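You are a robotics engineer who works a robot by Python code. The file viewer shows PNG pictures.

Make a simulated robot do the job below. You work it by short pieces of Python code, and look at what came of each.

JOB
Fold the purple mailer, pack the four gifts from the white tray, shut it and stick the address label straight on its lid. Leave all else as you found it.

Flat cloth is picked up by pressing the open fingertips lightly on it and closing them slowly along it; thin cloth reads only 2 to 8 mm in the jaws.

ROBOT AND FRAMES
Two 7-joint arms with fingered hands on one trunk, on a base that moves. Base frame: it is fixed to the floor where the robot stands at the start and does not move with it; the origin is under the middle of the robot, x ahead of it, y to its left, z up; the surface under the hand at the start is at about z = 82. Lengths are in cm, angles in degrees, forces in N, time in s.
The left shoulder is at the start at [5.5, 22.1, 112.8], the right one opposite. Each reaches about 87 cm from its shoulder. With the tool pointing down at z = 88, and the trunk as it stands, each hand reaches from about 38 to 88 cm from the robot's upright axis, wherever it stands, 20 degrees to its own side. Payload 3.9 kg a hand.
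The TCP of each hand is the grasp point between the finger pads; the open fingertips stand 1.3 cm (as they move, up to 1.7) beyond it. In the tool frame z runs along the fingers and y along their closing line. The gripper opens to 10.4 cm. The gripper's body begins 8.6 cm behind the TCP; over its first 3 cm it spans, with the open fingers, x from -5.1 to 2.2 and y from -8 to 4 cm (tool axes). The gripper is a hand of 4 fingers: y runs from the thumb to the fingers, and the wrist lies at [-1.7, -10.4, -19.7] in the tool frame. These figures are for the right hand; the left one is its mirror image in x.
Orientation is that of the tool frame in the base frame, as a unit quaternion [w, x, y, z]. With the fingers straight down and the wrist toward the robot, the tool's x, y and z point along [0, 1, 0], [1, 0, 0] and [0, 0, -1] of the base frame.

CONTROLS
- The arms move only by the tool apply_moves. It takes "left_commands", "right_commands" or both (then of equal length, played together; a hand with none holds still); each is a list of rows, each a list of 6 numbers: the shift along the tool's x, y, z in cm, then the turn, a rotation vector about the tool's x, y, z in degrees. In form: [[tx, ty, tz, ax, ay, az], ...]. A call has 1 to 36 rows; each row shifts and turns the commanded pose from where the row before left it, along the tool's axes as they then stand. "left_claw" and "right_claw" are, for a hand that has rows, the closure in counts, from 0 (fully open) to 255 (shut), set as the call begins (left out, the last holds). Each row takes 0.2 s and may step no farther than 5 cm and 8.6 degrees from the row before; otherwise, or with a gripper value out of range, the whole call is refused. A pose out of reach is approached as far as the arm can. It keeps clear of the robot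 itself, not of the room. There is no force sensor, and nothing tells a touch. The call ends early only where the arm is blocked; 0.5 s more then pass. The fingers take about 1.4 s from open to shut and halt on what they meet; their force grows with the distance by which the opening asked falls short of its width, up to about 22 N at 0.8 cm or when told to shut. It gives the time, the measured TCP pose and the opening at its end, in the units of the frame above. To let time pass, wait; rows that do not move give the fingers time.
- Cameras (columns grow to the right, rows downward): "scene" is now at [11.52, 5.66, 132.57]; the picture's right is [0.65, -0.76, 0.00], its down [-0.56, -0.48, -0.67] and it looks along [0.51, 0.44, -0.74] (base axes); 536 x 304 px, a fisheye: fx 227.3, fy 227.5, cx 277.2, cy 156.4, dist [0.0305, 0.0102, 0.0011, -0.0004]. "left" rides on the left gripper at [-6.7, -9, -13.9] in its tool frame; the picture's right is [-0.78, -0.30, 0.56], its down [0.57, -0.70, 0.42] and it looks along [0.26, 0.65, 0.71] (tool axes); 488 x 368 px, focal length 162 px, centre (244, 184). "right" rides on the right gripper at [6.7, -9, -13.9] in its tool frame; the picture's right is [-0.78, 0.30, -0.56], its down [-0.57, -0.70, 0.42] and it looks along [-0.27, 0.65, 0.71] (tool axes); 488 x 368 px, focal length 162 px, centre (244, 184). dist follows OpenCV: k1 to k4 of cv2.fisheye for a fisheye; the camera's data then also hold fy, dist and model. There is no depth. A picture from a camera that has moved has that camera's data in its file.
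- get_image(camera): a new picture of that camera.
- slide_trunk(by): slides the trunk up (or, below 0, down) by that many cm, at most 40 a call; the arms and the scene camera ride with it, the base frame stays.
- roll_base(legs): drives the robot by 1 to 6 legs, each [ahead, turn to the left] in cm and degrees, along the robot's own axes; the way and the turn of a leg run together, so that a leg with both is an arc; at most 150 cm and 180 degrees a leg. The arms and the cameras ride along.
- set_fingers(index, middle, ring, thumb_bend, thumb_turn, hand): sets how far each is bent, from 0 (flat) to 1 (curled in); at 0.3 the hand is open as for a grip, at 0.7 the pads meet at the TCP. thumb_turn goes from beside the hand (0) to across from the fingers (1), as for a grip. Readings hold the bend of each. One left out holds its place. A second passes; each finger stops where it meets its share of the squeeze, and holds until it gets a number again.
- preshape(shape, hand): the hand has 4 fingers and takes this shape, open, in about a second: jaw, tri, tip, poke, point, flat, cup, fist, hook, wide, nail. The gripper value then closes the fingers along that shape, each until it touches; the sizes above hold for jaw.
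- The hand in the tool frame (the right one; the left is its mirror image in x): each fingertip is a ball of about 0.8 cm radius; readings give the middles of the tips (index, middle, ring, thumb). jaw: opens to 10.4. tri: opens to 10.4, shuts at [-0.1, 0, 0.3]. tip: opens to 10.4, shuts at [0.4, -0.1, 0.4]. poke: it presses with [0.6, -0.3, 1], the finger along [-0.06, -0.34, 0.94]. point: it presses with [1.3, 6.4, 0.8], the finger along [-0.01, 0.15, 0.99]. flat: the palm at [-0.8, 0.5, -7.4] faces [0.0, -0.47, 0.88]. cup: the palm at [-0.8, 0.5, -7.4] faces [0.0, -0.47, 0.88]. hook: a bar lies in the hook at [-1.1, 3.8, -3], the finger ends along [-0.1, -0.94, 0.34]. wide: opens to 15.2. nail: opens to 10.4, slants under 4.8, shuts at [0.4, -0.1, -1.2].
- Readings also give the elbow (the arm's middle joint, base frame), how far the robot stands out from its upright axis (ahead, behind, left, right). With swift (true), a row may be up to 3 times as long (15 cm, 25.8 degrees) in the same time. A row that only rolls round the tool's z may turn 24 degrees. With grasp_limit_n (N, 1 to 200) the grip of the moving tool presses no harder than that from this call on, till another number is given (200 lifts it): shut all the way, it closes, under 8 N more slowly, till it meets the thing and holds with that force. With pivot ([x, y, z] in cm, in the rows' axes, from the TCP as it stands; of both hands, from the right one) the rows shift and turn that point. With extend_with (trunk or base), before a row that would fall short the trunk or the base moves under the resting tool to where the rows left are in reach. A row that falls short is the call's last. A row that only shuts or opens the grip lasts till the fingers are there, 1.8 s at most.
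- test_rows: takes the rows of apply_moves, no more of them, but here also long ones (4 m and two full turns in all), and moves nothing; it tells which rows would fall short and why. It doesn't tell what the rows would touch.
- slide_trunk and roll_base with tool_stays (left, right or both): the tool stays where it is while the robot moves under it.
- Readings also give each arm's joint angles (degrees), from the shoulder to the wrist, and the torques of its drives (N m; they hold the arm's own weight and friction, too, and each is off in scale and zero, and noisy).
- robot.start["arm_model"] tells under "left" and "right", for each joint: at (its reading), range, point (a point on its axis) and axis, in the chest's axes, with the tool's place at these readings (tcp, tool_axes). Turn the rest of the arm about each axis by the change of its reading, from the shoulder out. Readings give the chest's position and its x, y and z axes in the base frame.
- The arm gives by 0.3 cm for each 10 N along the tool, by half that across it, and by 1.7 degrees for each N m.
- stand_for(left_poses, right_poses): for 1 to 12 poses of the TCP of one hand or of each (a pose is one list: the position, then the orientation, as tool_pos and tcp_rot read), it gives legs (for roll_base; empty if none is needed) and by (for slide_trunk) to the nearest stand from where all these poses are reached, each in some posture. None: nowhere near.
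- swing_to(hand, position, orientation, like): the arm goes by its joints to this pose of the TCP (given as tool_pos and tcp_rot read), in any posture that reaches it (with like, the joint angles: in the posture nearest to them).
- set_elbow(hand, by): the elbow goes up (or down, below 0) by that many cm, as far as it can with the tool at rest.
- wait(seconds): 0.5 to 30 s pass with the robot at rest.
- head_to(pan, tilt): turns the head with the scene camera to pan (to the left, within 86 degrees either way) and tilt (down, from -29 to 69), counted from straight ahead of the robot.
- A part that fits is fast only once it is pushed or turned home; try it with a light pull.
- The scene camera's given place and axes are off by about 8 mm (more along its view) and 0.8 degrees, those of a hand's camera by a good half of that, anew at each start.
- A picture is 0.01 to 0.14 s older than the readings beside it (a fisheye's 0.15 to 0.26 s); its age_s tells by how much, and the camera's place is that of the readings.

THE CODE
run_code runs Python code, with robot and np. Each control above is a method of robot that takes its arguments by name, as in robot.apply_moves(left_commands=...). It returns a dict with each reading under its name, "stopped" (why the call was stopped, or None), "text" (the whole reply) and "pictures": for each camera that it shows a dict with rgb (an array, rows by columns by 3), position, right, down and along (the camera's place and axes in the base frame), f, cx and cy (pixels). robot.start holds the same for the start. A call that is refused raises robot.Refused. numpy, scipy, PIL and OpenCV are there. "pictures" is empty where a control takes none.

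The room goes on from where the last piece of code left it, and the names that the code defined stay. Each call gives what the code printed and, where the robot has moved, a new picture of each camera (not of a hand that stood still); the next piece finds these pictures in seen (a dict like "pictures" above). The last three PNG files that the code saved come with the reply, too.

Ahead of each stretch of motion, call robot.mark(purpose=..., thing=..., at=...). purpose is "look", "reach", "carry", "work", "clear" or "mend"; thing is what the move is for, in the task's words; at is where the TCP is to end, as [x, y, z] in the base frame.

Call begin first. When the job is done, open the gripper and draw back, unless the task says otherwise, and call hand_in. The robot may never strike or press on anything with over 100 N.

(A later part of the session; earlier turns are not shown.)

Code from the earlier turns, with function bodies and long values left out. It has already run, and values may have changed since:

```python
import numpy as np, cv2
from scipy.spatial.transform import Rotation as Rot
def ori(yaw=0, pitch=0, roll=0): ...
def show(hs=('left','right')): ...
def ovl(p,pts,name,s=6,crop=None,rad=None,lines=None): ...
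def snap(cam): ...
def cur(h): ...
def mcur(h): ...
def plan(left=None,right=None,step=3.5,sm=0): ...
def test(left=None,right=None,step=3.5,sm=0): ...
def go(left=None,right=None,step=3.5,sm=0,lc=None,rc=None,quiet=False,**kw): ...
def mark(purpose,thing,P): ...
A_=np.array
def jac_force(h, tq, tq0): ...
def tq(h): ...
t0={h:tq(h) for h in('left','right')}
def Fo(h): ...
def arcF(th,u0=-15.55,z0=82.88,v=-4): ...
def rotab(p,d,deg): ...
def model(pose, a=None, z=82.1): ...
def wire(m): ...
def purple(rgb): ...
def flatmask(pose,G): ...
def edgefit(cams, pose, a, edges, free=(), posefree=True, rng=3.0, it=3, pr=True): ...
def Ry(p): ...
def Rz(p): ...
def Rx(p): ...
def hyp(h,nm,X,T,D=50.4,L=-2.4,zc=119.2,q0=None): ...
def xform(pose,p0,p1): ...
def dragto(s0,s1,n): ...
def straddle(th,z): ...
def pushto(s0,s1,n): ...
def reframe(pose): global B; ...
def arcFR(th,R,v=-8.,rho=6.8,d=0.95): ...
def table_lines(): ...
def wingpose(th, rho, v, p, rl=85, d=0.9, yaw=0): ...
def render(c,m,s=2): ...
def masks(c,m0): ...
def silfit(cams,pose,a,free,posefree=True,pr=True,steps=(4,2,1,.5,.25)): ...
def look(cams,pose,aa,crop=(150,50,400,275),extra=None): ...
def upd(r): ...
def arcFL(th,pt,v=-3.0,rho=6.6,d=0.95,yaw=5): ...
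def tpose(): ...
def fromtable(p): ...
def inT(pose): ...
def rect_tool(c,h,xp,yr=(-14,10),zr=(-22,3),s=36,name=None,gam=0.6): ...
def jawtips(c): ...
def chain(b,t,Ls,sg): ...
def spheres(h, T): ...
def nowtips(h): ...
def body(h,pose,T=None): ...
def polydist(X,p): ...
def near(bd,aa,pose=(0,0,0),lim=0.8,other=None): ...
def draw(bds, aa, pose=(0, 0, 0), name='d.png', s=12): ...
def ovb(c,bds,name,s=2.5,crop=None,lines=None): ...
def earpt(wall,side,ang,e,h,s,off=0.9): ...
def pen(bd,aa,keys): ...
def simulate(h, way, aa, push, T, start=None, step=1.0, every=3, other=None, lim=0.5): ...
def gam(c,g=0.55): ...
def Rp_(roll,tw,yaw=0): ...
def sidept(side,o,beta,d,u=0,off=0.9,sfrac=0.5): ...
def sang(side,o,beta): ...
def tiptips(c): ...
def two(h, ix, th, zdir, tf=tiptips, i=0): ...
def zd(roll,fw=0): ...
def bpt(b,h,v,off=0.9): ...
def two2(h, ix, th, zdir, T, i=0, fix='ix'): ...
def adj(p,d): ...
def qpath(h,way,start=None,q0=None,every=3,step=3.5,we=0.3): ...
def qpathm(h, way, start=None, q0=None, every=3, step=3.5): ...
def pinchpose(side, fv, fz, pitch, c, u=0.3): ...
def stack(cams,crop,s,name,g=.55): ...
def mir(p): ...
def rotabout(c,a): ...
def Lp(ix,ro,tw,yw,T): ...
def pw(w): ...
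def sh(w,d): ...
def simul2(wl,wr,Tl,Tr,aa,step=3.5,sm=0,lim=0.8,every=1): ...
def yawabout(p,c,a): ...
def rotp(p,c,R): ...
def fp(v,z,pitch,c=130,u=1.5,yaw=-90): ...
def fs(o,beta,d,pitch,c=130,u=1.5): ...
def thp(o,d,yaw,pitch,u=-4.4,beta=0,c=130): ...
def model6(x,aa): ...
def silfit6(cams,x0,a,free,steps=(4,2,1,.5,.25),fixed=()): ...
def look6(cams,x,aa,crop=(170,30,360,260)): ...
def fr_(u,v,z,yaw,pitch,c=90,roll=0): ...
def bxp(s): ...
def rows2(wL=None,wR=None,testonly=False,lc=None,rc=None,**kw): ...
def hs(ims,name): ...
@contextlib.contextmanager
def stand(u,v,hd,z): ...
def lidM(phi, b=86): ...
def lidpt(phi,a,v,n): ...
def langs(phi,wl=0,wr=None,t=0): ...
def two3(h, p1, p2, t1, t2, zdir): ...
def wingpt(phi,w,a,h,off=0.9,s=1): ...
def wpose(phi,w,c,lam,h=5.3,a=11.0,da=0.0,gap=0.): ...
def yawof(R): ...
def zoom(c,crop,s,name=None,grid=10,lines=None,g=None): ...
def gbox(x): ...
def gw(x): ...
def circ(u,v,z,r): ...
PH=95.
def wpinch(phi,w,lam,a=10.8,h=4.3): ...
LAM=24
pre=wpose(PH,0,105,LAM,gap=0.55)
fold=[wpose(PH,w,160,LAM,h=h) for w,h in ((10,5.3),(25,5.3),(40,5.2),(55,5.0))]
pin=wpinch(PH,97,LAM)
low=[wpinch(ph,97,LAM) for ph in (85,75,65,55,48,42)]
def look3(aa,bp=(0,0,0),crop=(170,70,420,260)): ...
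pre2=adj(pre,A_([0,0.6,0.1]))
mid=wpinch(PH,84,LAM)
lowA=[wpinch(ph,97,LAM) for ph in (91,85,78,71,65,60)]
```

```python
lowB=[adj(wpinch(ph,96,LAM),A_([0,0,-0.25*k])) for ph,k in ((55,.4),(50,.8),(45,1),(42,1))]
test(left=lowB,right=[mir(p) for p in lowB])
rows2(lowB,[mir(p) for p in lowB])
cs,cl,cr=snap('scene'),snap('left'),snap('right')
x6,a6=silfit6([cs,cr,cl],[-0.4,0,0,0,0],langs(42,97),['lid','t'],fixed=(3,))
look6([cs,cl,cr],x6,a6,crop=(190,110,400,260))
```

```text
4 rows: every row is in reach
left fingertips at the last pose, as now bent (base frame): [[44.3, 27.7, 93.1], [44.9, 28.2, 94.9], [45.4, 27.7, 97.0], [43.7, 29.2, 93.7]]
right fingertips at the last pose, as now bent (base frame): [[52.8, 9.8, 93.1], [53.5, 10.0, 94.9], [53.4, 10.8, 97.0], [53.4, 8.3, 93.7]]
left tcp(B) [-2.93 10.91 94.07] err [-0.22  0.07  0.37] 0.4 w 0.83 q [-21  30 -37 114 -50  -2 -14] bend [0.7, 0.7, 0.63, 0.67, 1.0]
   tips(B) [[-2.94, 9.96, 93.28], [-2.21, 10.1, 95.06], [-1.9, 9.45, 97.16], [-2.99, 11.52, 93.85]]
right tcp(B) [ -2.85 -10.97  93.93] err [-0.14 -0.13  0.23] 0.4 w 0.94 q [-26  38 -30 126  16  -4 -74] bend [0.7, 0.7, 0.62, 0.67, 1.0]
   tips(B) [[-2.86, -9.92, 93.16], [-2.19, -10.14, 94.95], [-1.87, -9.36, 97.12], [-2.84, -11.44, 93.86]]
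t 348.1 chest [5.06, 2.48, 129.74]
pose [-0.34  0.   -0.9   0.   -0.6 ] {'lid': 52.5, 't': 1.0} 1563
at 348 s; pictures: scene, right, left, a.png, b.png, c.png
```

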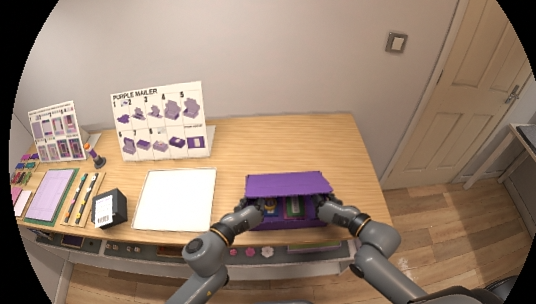

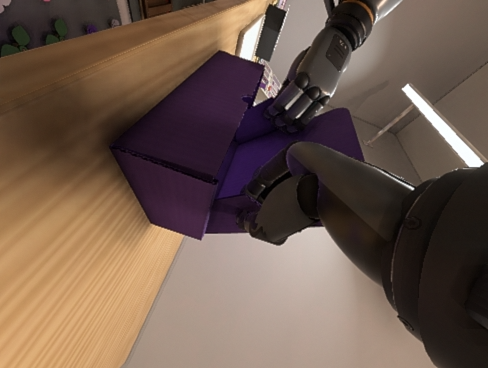

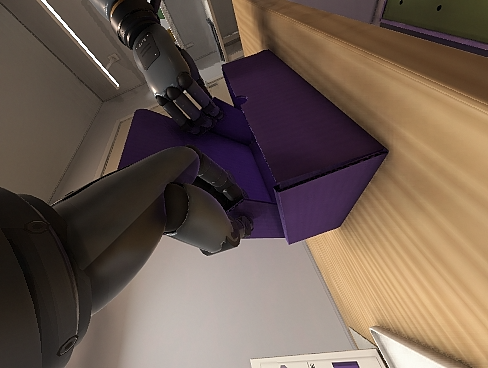

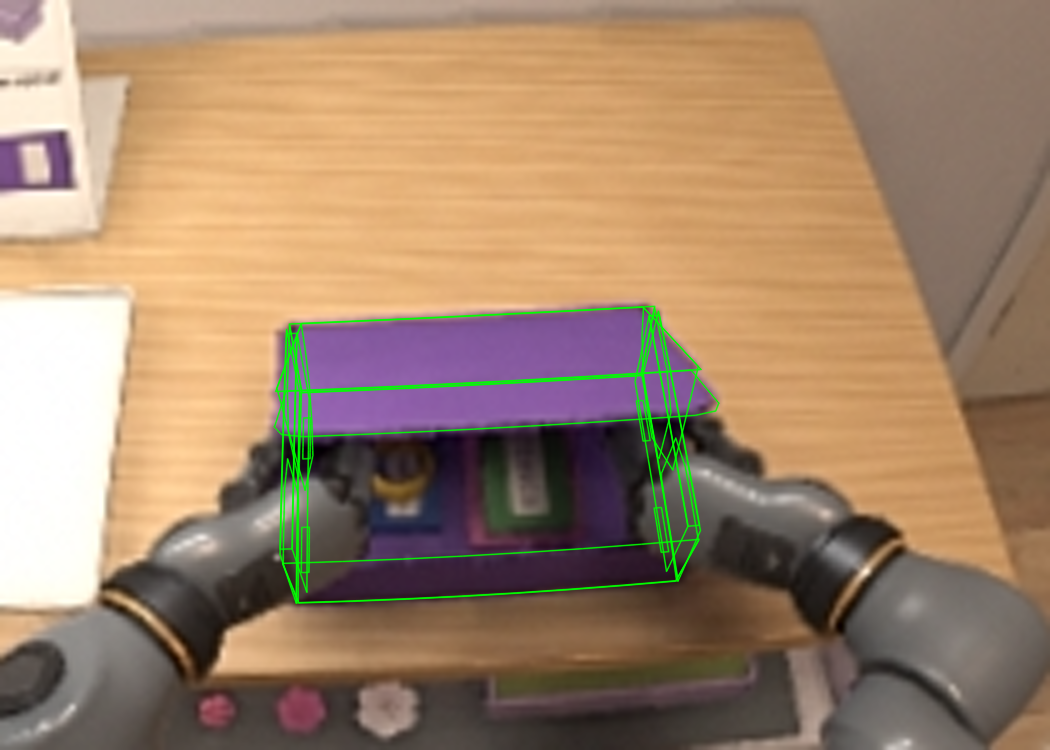

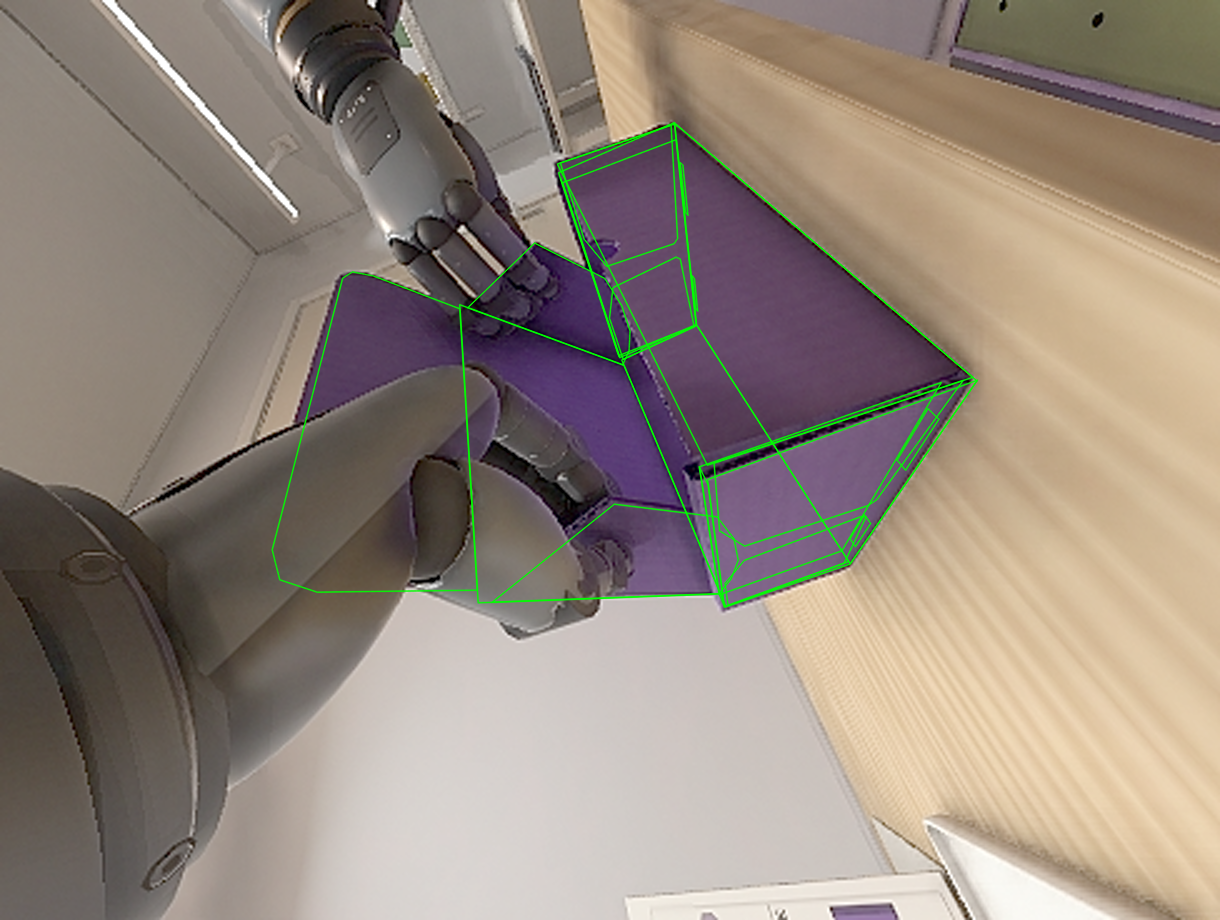

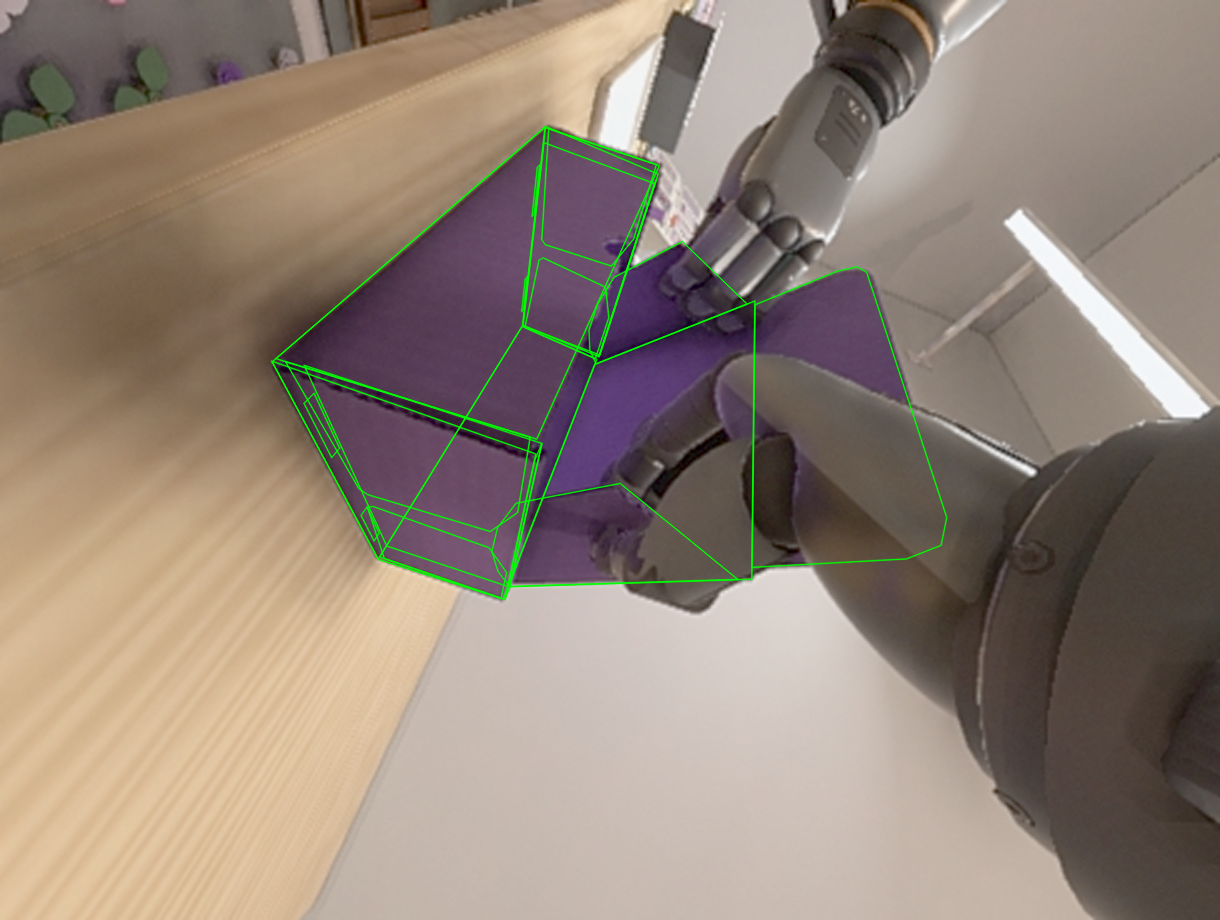

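```python
reframe(x6[:3]); PH=41.5
def tuckpt(phi,t,d,v=0,off=0.):
    o,A,N=lidM(phi); tr=np.radians(t); D=A*np.cos(tr)+N*np.sin(tr); O=A*np.sin(tr)-N*np.cos(tr)
    return lidpt(phi,15.35,v,0)+d*D+off*O
def tpinch(phi,t,d,v,lag=0,yaw=0):
    R=ori(yaw,90-phi+t-lag); return (tuckpt(phi,t,d,v)-0.35*R[:,2],R)
VT=-1.5; DT=5.0
cL=cur('left'); zt=cL[1][:,2]
AL=lambda phi,t=0:dict(langs(phi,90,t=t),f=88)
wLt=[adj(cL,-3.5*zt),adj(cL,-7.0*zt+[0,0,0.3]),(A_([-12.5,6,101.5]),Rot.from_matrix(cL[1]).as_matrix()),tpinch(PH,0,9.3,VT),tpinch(PH,0,DT,VT)]
from scipy.spatial.transform import Slerp
def slerp(R0,R1,s): return Slerp([0,1],Rot.from_matrix([R0,R1]))(s).as_matrix()
wLt[2]=(wLt[2][0],slerp(cL[1],wLt[3][1],0.45))
bR=body('right',mcur('right'))
simulate('left',wLt,AL(PH),{},150,other=bR,every=2,lim=0.8)
q=qpathm('left',wLt,every=2); test(left=wLt,sm=1)
fo=[tpinch(ph,t,DT,VT,lag) for ph,t,lag in ((41.5,12,-3),(41.5,28,3),(41,45,14),(40,60,24),(39,72,33))]
for p in fo: print(p[0].round(1),round(np.degrees(np.arctan2(p[1][0,2],-p[1][2,2]))),near(body('left',p,255),AL(39,72),lim=0.0).keys())
qpathm('left',fo,start=wLt[-1],q0=q,every=2)
```

```text
0 [-3.4 10.7 94. ] {} {'lid': (0.6, 'ring3')}
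2 [-5.  10.6 94.5] {} {}
4 [-6.7 10.5 95.1] {} {}
6 [-8.4 10.4 95.8] {} {}
8 [-9.4 10.1 96.6] {} {}
10 [-10.    9.4  97.4] {} {}
12 [-10.5   8.7  98.2] {} {}
14 [-11.   8.  99.] {} {}
16 [-11.5   7.4  99.9] {} {'t': (0.7, 'ring3')}
18 [-12.    6.7 100.7] {} {'t': (0.7, 'ring3')}
20 [-12.5   6.  101.5] {} {}
22 [-12.2   5.1 102.1] {} {}
24 [-11.9   4.1 102.7] {} {'t': (0.7, 'mid3')}
26 [-11.7   3.2 103.3] {} {'t': (0.6, 'mid3')}
28 [-11.4   2.2 103.9] {} {'t': (0.6, 'ix3')}
30 [-11.1   1.3 104.5] {} {}
32 [-10.8   0.4 105.2] {} {}
34 [-10.5  -0.6 105.8] {} {}
36 [-10.3  -1.5 106.4] {} {}
38 [ -9.   -1.5 105.2] {} {}
40 [ -7.7  -1.5 104.1] {} {}
41 [ -7.   -1.5 103.5] {} {}
   0 [-28  29 -37 118 -53  -1 -16] 0.0
   2 [-35  29 -37 124 -56  -1 -18] 0.0
   4 [-43  18 -38 126 -55   3 -19] 0.0
   6 [-52   7 -41 127 -54   6 -20] 0.0
   8 [-62  -2 -47 128 -52  10 -23] 0.0
   10 [-65  -7 -57 131 -22   5 -50] 0.17
   12 [ -65   -7  -57  141   69    2 -129] 0.85
   14 [ -55   -5  -57  141   97   18 -142] 0.01
   16 [ -52   -9  -57  136   94   22 -135] 0.0
   17 [ -49  -11  -54  133   97   21 -135] 0.0
18 rows: left hand would fall short: row 9, 10, 11, 12, 13, 14, 15, 16, 17 (row 9: the arm would meet the robot's body; short by 1.2 cm and 7.0 degrees; another posture of the arm reaches the last pose; with extend_with the robot looks for a place from which the rows are in reach)
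left fingertips at the last pose, as now bent (base frame): [[45.9, 15.1, 104.3], [45.2, 16.9, 104.2], [44.6, 18.8, 105.1], [44.6, 15.3, 103.2]]
[ -7.7  -1.5 102.6] 64 dict_keys([])
[ -8.2  -1.5 101.2] 74 dict_keys([])
[-8.5 -1.5 99.6] 80 dict_keys([])
[-8.3 -1.5 98. ] 86 dict_keys(['t'])
[-8.  -1.5 96.7] 90 dict_keys(['t'])
   0 [ -38   -1  -56  129   79   31 -111] 0.02
   2 [-25   8 -61 120  61  48 -88] 0.0
   4 [-16  11 -65 106  51  64 -74] 0.0
   6 [ -7   9 -67  89  45  78 -65] 0.0
at 348 s; pictures: scene
```

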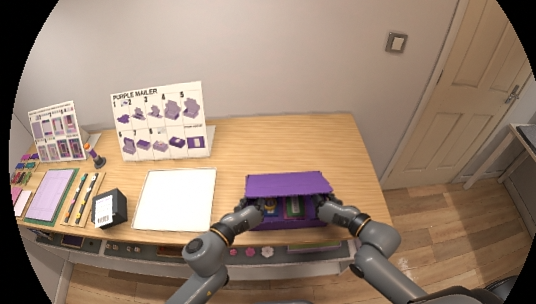

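```python
def tpinch(phi,t,d,v,lag=0,gam_=0,rev=False):
    R=ori(0,90-phi+t-lag)@Rot.from_euler('y',gam_,degrees=True).as_matrix().T
    if rev: R=R@Rot.from_euler('z',180,degrees=True).as_matrix()
    return (tuckpt(phi,t,d,v)-0.35*R[:,2],R)
seqF=((41.5,12,-3),(41.5,28,3),(41,45,14),(40,60,24),(39,72,33))
for g,rev,vt in ((35,False,0),(50,False,0),(0,True,0),(25,True,0)):
    p0=tpinch(PH,0,DT,vt,0,g,rev); p1=adj(p0,4.3*(tuckpt(PH,0,1)-tuckpt(PH,0,0)))
    w=[adj(cL,-3.5*zt),adj(cL,-7.0*zt+[0,0,0.3]),(A_([-12.8,6,101.5]),slerp(cL[1],p1[1],0.45)),p1,p0]
    fo=[tpinch(ph,t,DT,vt,lag,g,rev) for ph,t,lag in seqF]
    print('gamma',g,rev,'z',p0[1][:,2].round(2)); qpathm('left',w+fo,every=4); test(left=w+fo,sm=1)
```

```text
gamma 35 False z [ 0.61 -0.57 -0.54]
   0 [-28  29 -37 118 -53  -1 -16] 0.0
   4 [-37  28 -39 128 -50  -1 -12] 0.0
   8 [-43  24 -43 134 -40  -1  -1] 0.0
   12 [-41  17 -46 135 -30  -4  10] 0.0
   16 [-43   6 -50 134 -21  -6  20] 0.0
   20 [-37   5 -42 118 -17  18  15] 0.0
   24 [-27   4 -38  93 -13  54   4] 0.0
   25 [-23   3 -38  87 -12  60   2] 0.0
26 rows: every row is in reach
left fingertips at the last pose, as now bent (base frame): [[43.4, 15.9, 97.8], [43.8, 17.8, 97.8], [43.8, 19.8, 98.7], [43.4, 16.7, 96.3]]
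gamma 50 False z [ 0.48 -0.77 -0.43]
   0 [-28  29 -37 118 -53  -1 -16] 0.0
   4 [-34  32 -39 128 -49  -2 -10] 0.0
   8 [-36  34 -41 134 -36  -2   3] 0.0
   12 [-33  31 -43 135 -22  -1  17] 0.0
   16 [-31  24 -44 133 -10   0  29] 0.0
   20 [-25  20 -42 121  -5  13  29] 0.0
   24 [-19  18 -43 100  -6  46  17] 0.0
   26 [-12  16 -43  86  -6  61  11] 0.0
27 rows: every row is in reach
left fingertips at the last pose, as now bent (base frame): [[43.2, 16.0, 97.8], [44.1, 17.7, 97.8], [44.6, 19.7, 98.7], [43.4, 16.7, 96.3]]
gamma 0 True z [ 0.75  0.   -0.66]
   0 [-28  29 -37 118 -53  -1 -16] 0.0
   4 [-17  51 -53 135 -39 -24 -25] 0.01
   8 [ 107   47 -146  143  -26  -51   33] 1.72
   12 [ 146   25 -145  141   -1  -20   39] 0.0
   16 [ 163    9 -141  125    3   17   37] 0.0
   20 [ 166   -7 -140  125    7   -2   44] 0.0
   24 [ 154  -22 -129  127   50  -46   16] 0.01
   25 [ 143  -22 -132  124   50  -57   12] 0.01
26 rows: left hand would fall short: row 9 (row 9: joint 4 at its end (1 is at the shoulder); short by 0.7 cm and 4.0 degrees; another posture of the arm reaches the last pose; with extend_with the robot looks for a place from which the rows are in reach)
left fingertips at the last pose, as now bent (base frame): [[43.2, 17.3, 96.1], [44.1, 15.6, 96.1], [44.5, 13.7, 95.2], [43.4, 16.7, 97.6]]
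gamma 25 True z [ 0.68 -0.42 -0.6 ]
   0 [-28  29 -37 118 -53  -1 -16] 0.0
   4 [-20  51 -49 132 -46 -16 -20] 0.01
   8 [  81   69 -133  143  -42  -40   13] 0.19
   12 [ 122   50 -146  143  -21  -25   13] 0.0
   16 [ 144   34 -144  134  -11    1   12] 0.0
   20 [ 139   21 -146  134   -6  -24    6] 0.01
   24 [ 126   -1 -146  132    7  -65    1] 0.02
   25 [ 114    3 -146  129    5  -74  -10] 0.02
26 rows: every row is in reach
left fingertips at the last pose, as now bent (base frame): [[43.5, 17.5, 96.0], [43.6, 15.6, 96.0], [43.2, 13.6, 95.1], [43.4, 16.8, 97.5]]
at 348 s; pictures: scene
```

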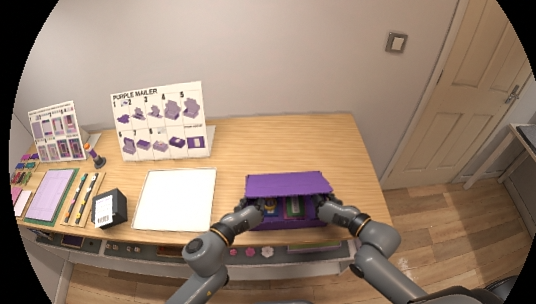

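```python
GAM=30; VT=0.5; DT=4.9
p0=tpinch(PH,0,DT,VT,0,GAM); Dv=tuckpt(PH,0,1)-tuckpt(PH,0,0)
p1=adj(p0,4.6*Dv+A_([0,1.5,0]))
wLt=[adj(cL,-3.5*zt),adj(cL,-7.2*zt+[0,0,0.2]),(A_([-13.2,7,101.3]),slerp(cL[1],p1[1],0.45)),p1,p0+(1.5,)]
pl=plan(wLt,None,3.5,1)[0]['left']
for i,p in enumerate(pl): print(i,p[0].round(1),near(body('left',p,135),AL(PH),lim=0.8,other=bR))
fo=[tpinch(ph,t,DT,VT,lag,GAM) for ph,t,lag in seqF]
test(left=wLt+fo,sm=1)
for t in (20,25,30,35): print(t,near(bR,AL(PH,t),lim=1).get('t'))
```

```text
0 [-5.5 10.6 94.7] {}
1 [-7.6 10.5 95.5] {}
2 [-9.1 10.3 96.2] {}
3 [-10.    9.8  97. ] {}
4 [-10.7   9.3  97.9] {}
5 [-11.3   8.7  98.7] {}
6 [-11.9   8.1  99.6] {}
7 [-12.6   7.6 100.4] {}
8 [-13.    7.  101.2] {}
9 [-12.8   6.4 101.9] {}
10 [-12.5   5.8 102.6] {}
11 [-12.1   5.2 103.2] {}
12 [-11.8   4.6 103.9] {}
13 [-11.4   4.  104.5] {}
14 [-11.1   3.4 105.2] {}
15 [-10.7   2.8 105.8] {}
16 [-10.3   2.2 106.1] {}
17 [ -9.5   1.8 105.7] {}
18 [ -8.7   1.4 105. ] {}
19 [ -7.8   1.  104.2] {}
20 [ -6.9   0.7 103.4] {}
28 rows: every row is in reach
left fingertips at the last pose, as now bent (base frame): [[43.3, 16.4, 97.9], [43.5, 18.3, 97.9], [43.4, 20.3, 98.8], [43.2, 17.1, 96.4]]
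20 (0.6, 'palm')
25 (0.1, 'palm')
30 (-0.4, 'palm')
35 (-0.9, 'palm')
at 348 s; pictures: scene
```

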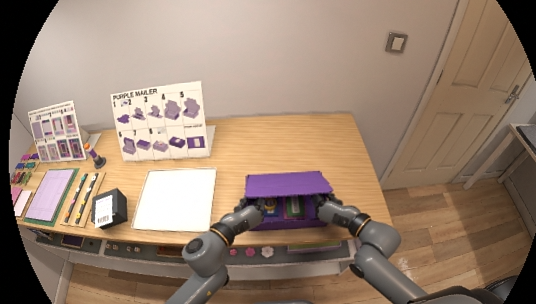

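```python
mark('reach','purple mailer tuck flap',p0[0])
rows2([cL,cL]+pl,lc=135)
cs,cl,cr=snap('scene'),snap('left'),snap('right')
x6,a6=silfit6([cs,cr,cl],[0,0,0,0,0],AL(PH),['lid','t','f'],fixed=(3,))
look6([cs,cl,cr],x6,a6,crop=(190,110,400,260))
```

```text
left tcp(B) [ -7.04   0.81 103.65] err [-0.11  0.14  0.22] 0.6 w 4.95 q [-41   0 -46 128 -21  -7  16] bend [0.51, 0.51, 0.51, 0.5, 1.0]
   tips(B) [[-5.0, -0.23, 106.08], [-4.27, 1.5, 105.43], [-3.62, 3.55, 105.03], [-9.09, 0.77, 101.02]]
t 354.4 chest [5.02, 2.47, 129.76]
pose [ 0.44  0.38 -1.5   0.    0.  ] {'lid': 52.5, 't': 0.0, 'f': 88.0} 3136
at 354 s; pictures: scene, left, a.png, b.png, c.png
```

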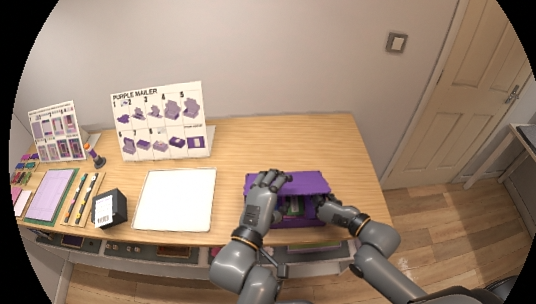

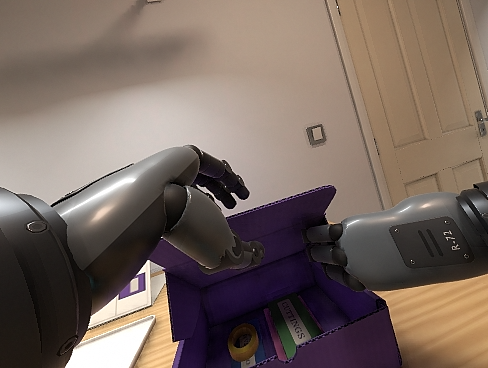

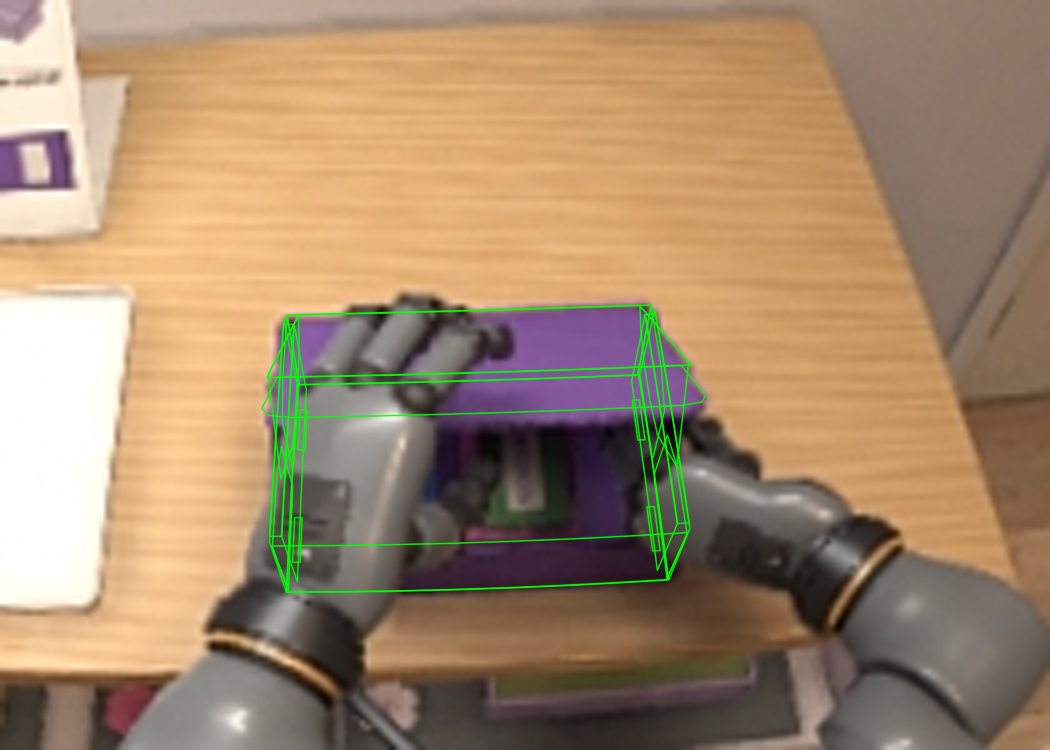

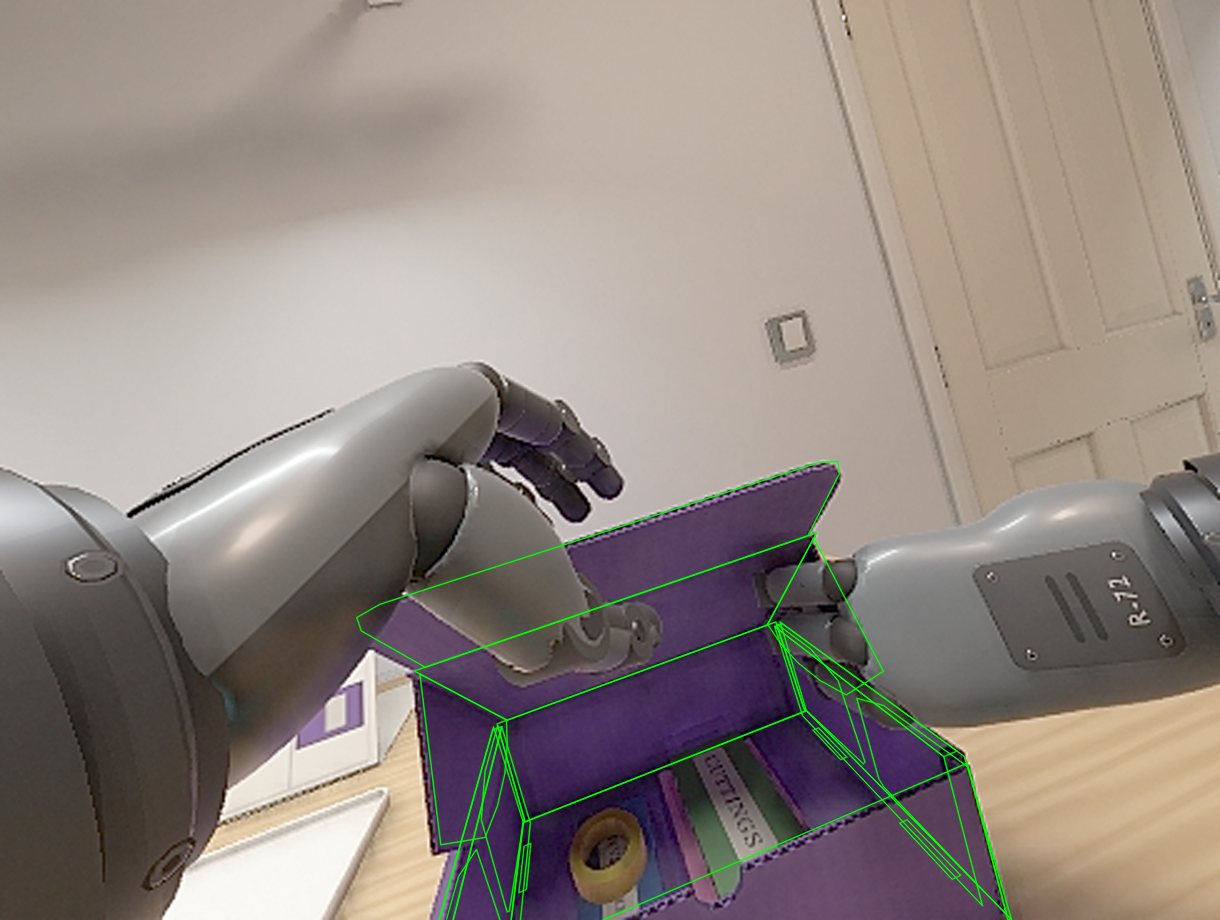

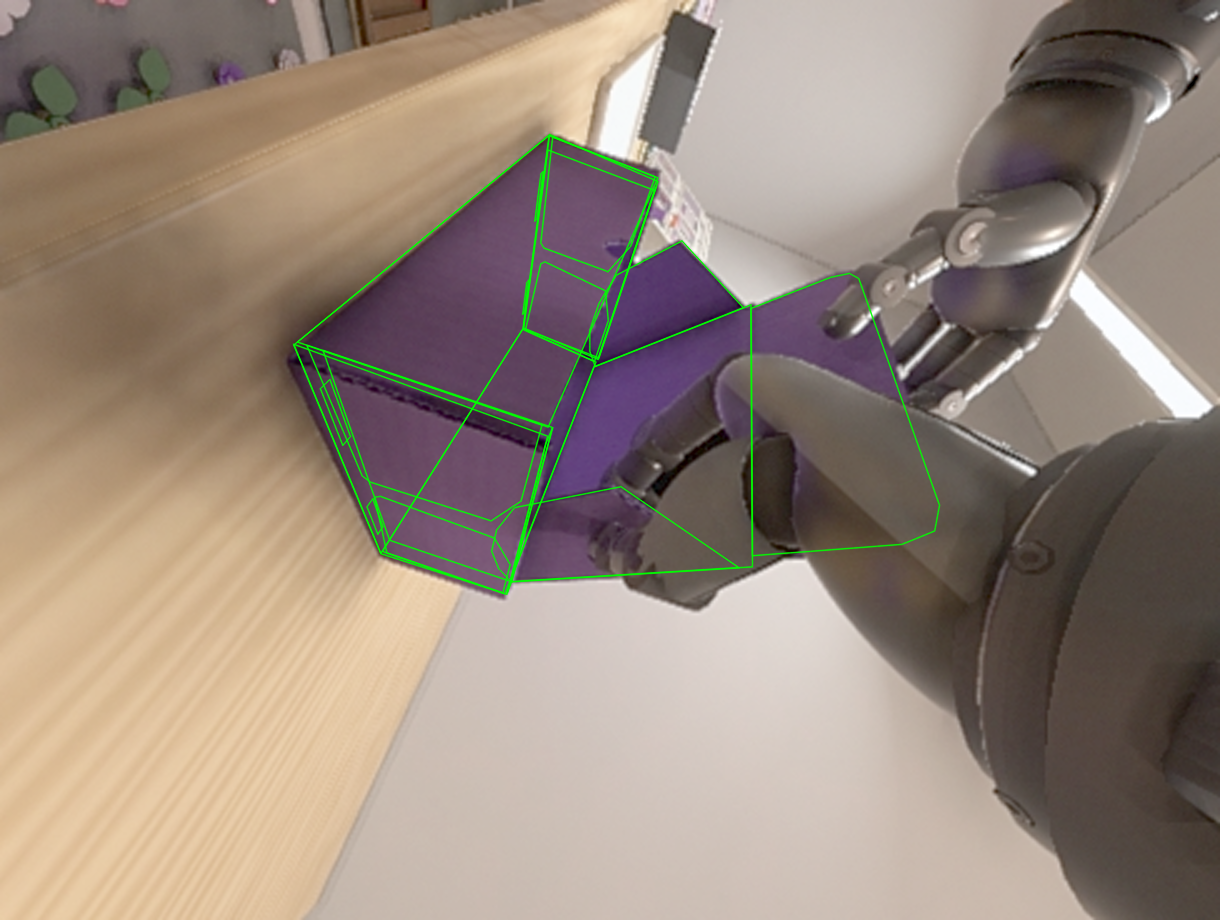

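```python
x6,a6=silfit6([cs,cr],[0,0,0,0,0],AL(PH),['lid','t','f'],fixed=(3,))
look6([cs,cr],x6,a6,crop=(190,110,400,260))
print(model6(x6,a6)['t'].round(2)); print(model6([0,0,0,0,0],AL(PH))['t'].round(2))
```

```text
pose [ 0.38  0.25 -1.5   0.    0.  ] {'lid': 52.5, 't': 3.0, 'f': 87.0} 2174
[[ -2.94 -10.42  99.98]
 [ -2.38  11.08  99.98]
 [ -6.76  11.19 103.47]
 [ -7.63  10.76 104.15]
 [ -7.97   9.67 104.4 ]
 [ -8.46  -8.72 104.4 ]
 [ -8.17  -9.83 104.15]
 [ -7.32 -10.3  103.47]]
[[ -3.04 -10.75  99.98]
 [ -3.04  10.75  99.98]
 [ -7.23  10.75 103.69]
 [ -8.06  10.3  104.42]
 [ -8.35   9.2  104.69]
 [ -8.35  -9.2  104.69]
 [ -8.06 -10.3  104.42]
 [ -7.23 -10.75 103.69]]
at 354 s; pictures: a.png, b.png
```

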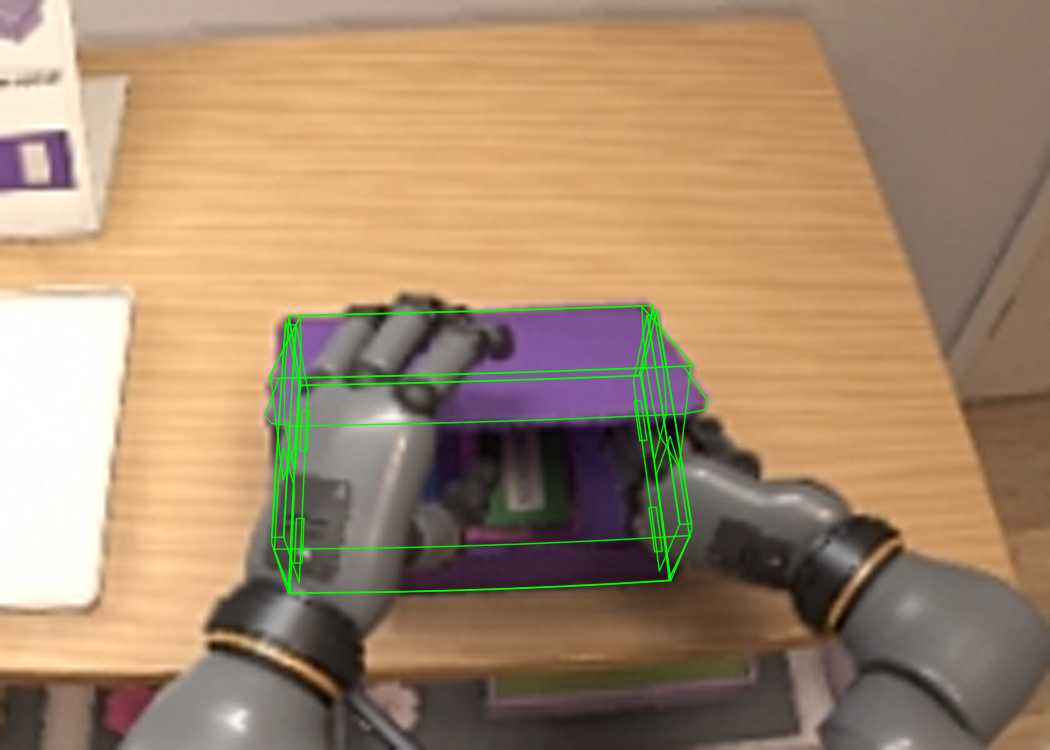

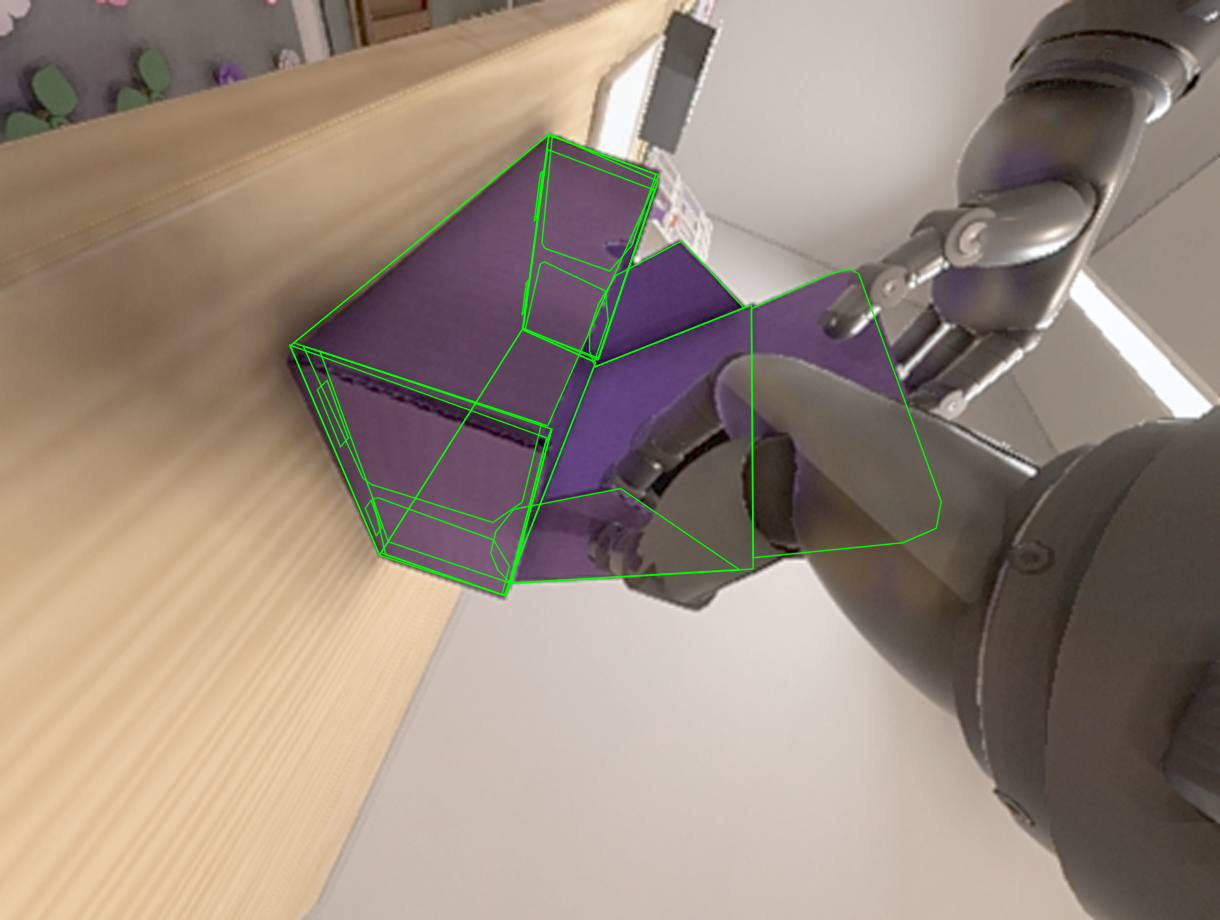

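```python
import inspect
cs,cl,cr=snap('scene'),snap('left'),snap('right')
ovl(cs,[],'a.png',2.5); ovl(gam(cl),[],'b.png',2.5); ovl(gam(cr),[],'c.png',2.5)
show()
```

```text
left tcp(B) [ -7.04   0.81 103.65] err [-0.11  0.14  0.22] 0.6 w 4.95 q [-41   0 -46 128 -21  -7  16] bend [0.51, 0.51, 0.51, 0.5, 1.0]
   tips(B) [[-5.0, -0.23, 106.08], [-4.27, 1.5, 105.43], [-3.62, 3.55, 105.03], [-9.09, 0.77, 101.02]]
right tcp(B) [ -2.35 -10.93  93.84] err [-0.15 -0.06  0.14] 0.3 w 0.79 q [-26  38 -30 126  16  -4 -74] bend [0.7, 0.68, 0.62, 0.67, 1.0]
   tips(B) [[-2.34, -10.02, 93.08], [-1.72, -9.9, 94.88], [-1.4, -9.3, 97.03], [-2.31, -11.46, 93.69]]
t 354.4 chest [5.02, 2.47, 129.76]
at 354 s; pictures: a.png, b.png, c.png
```

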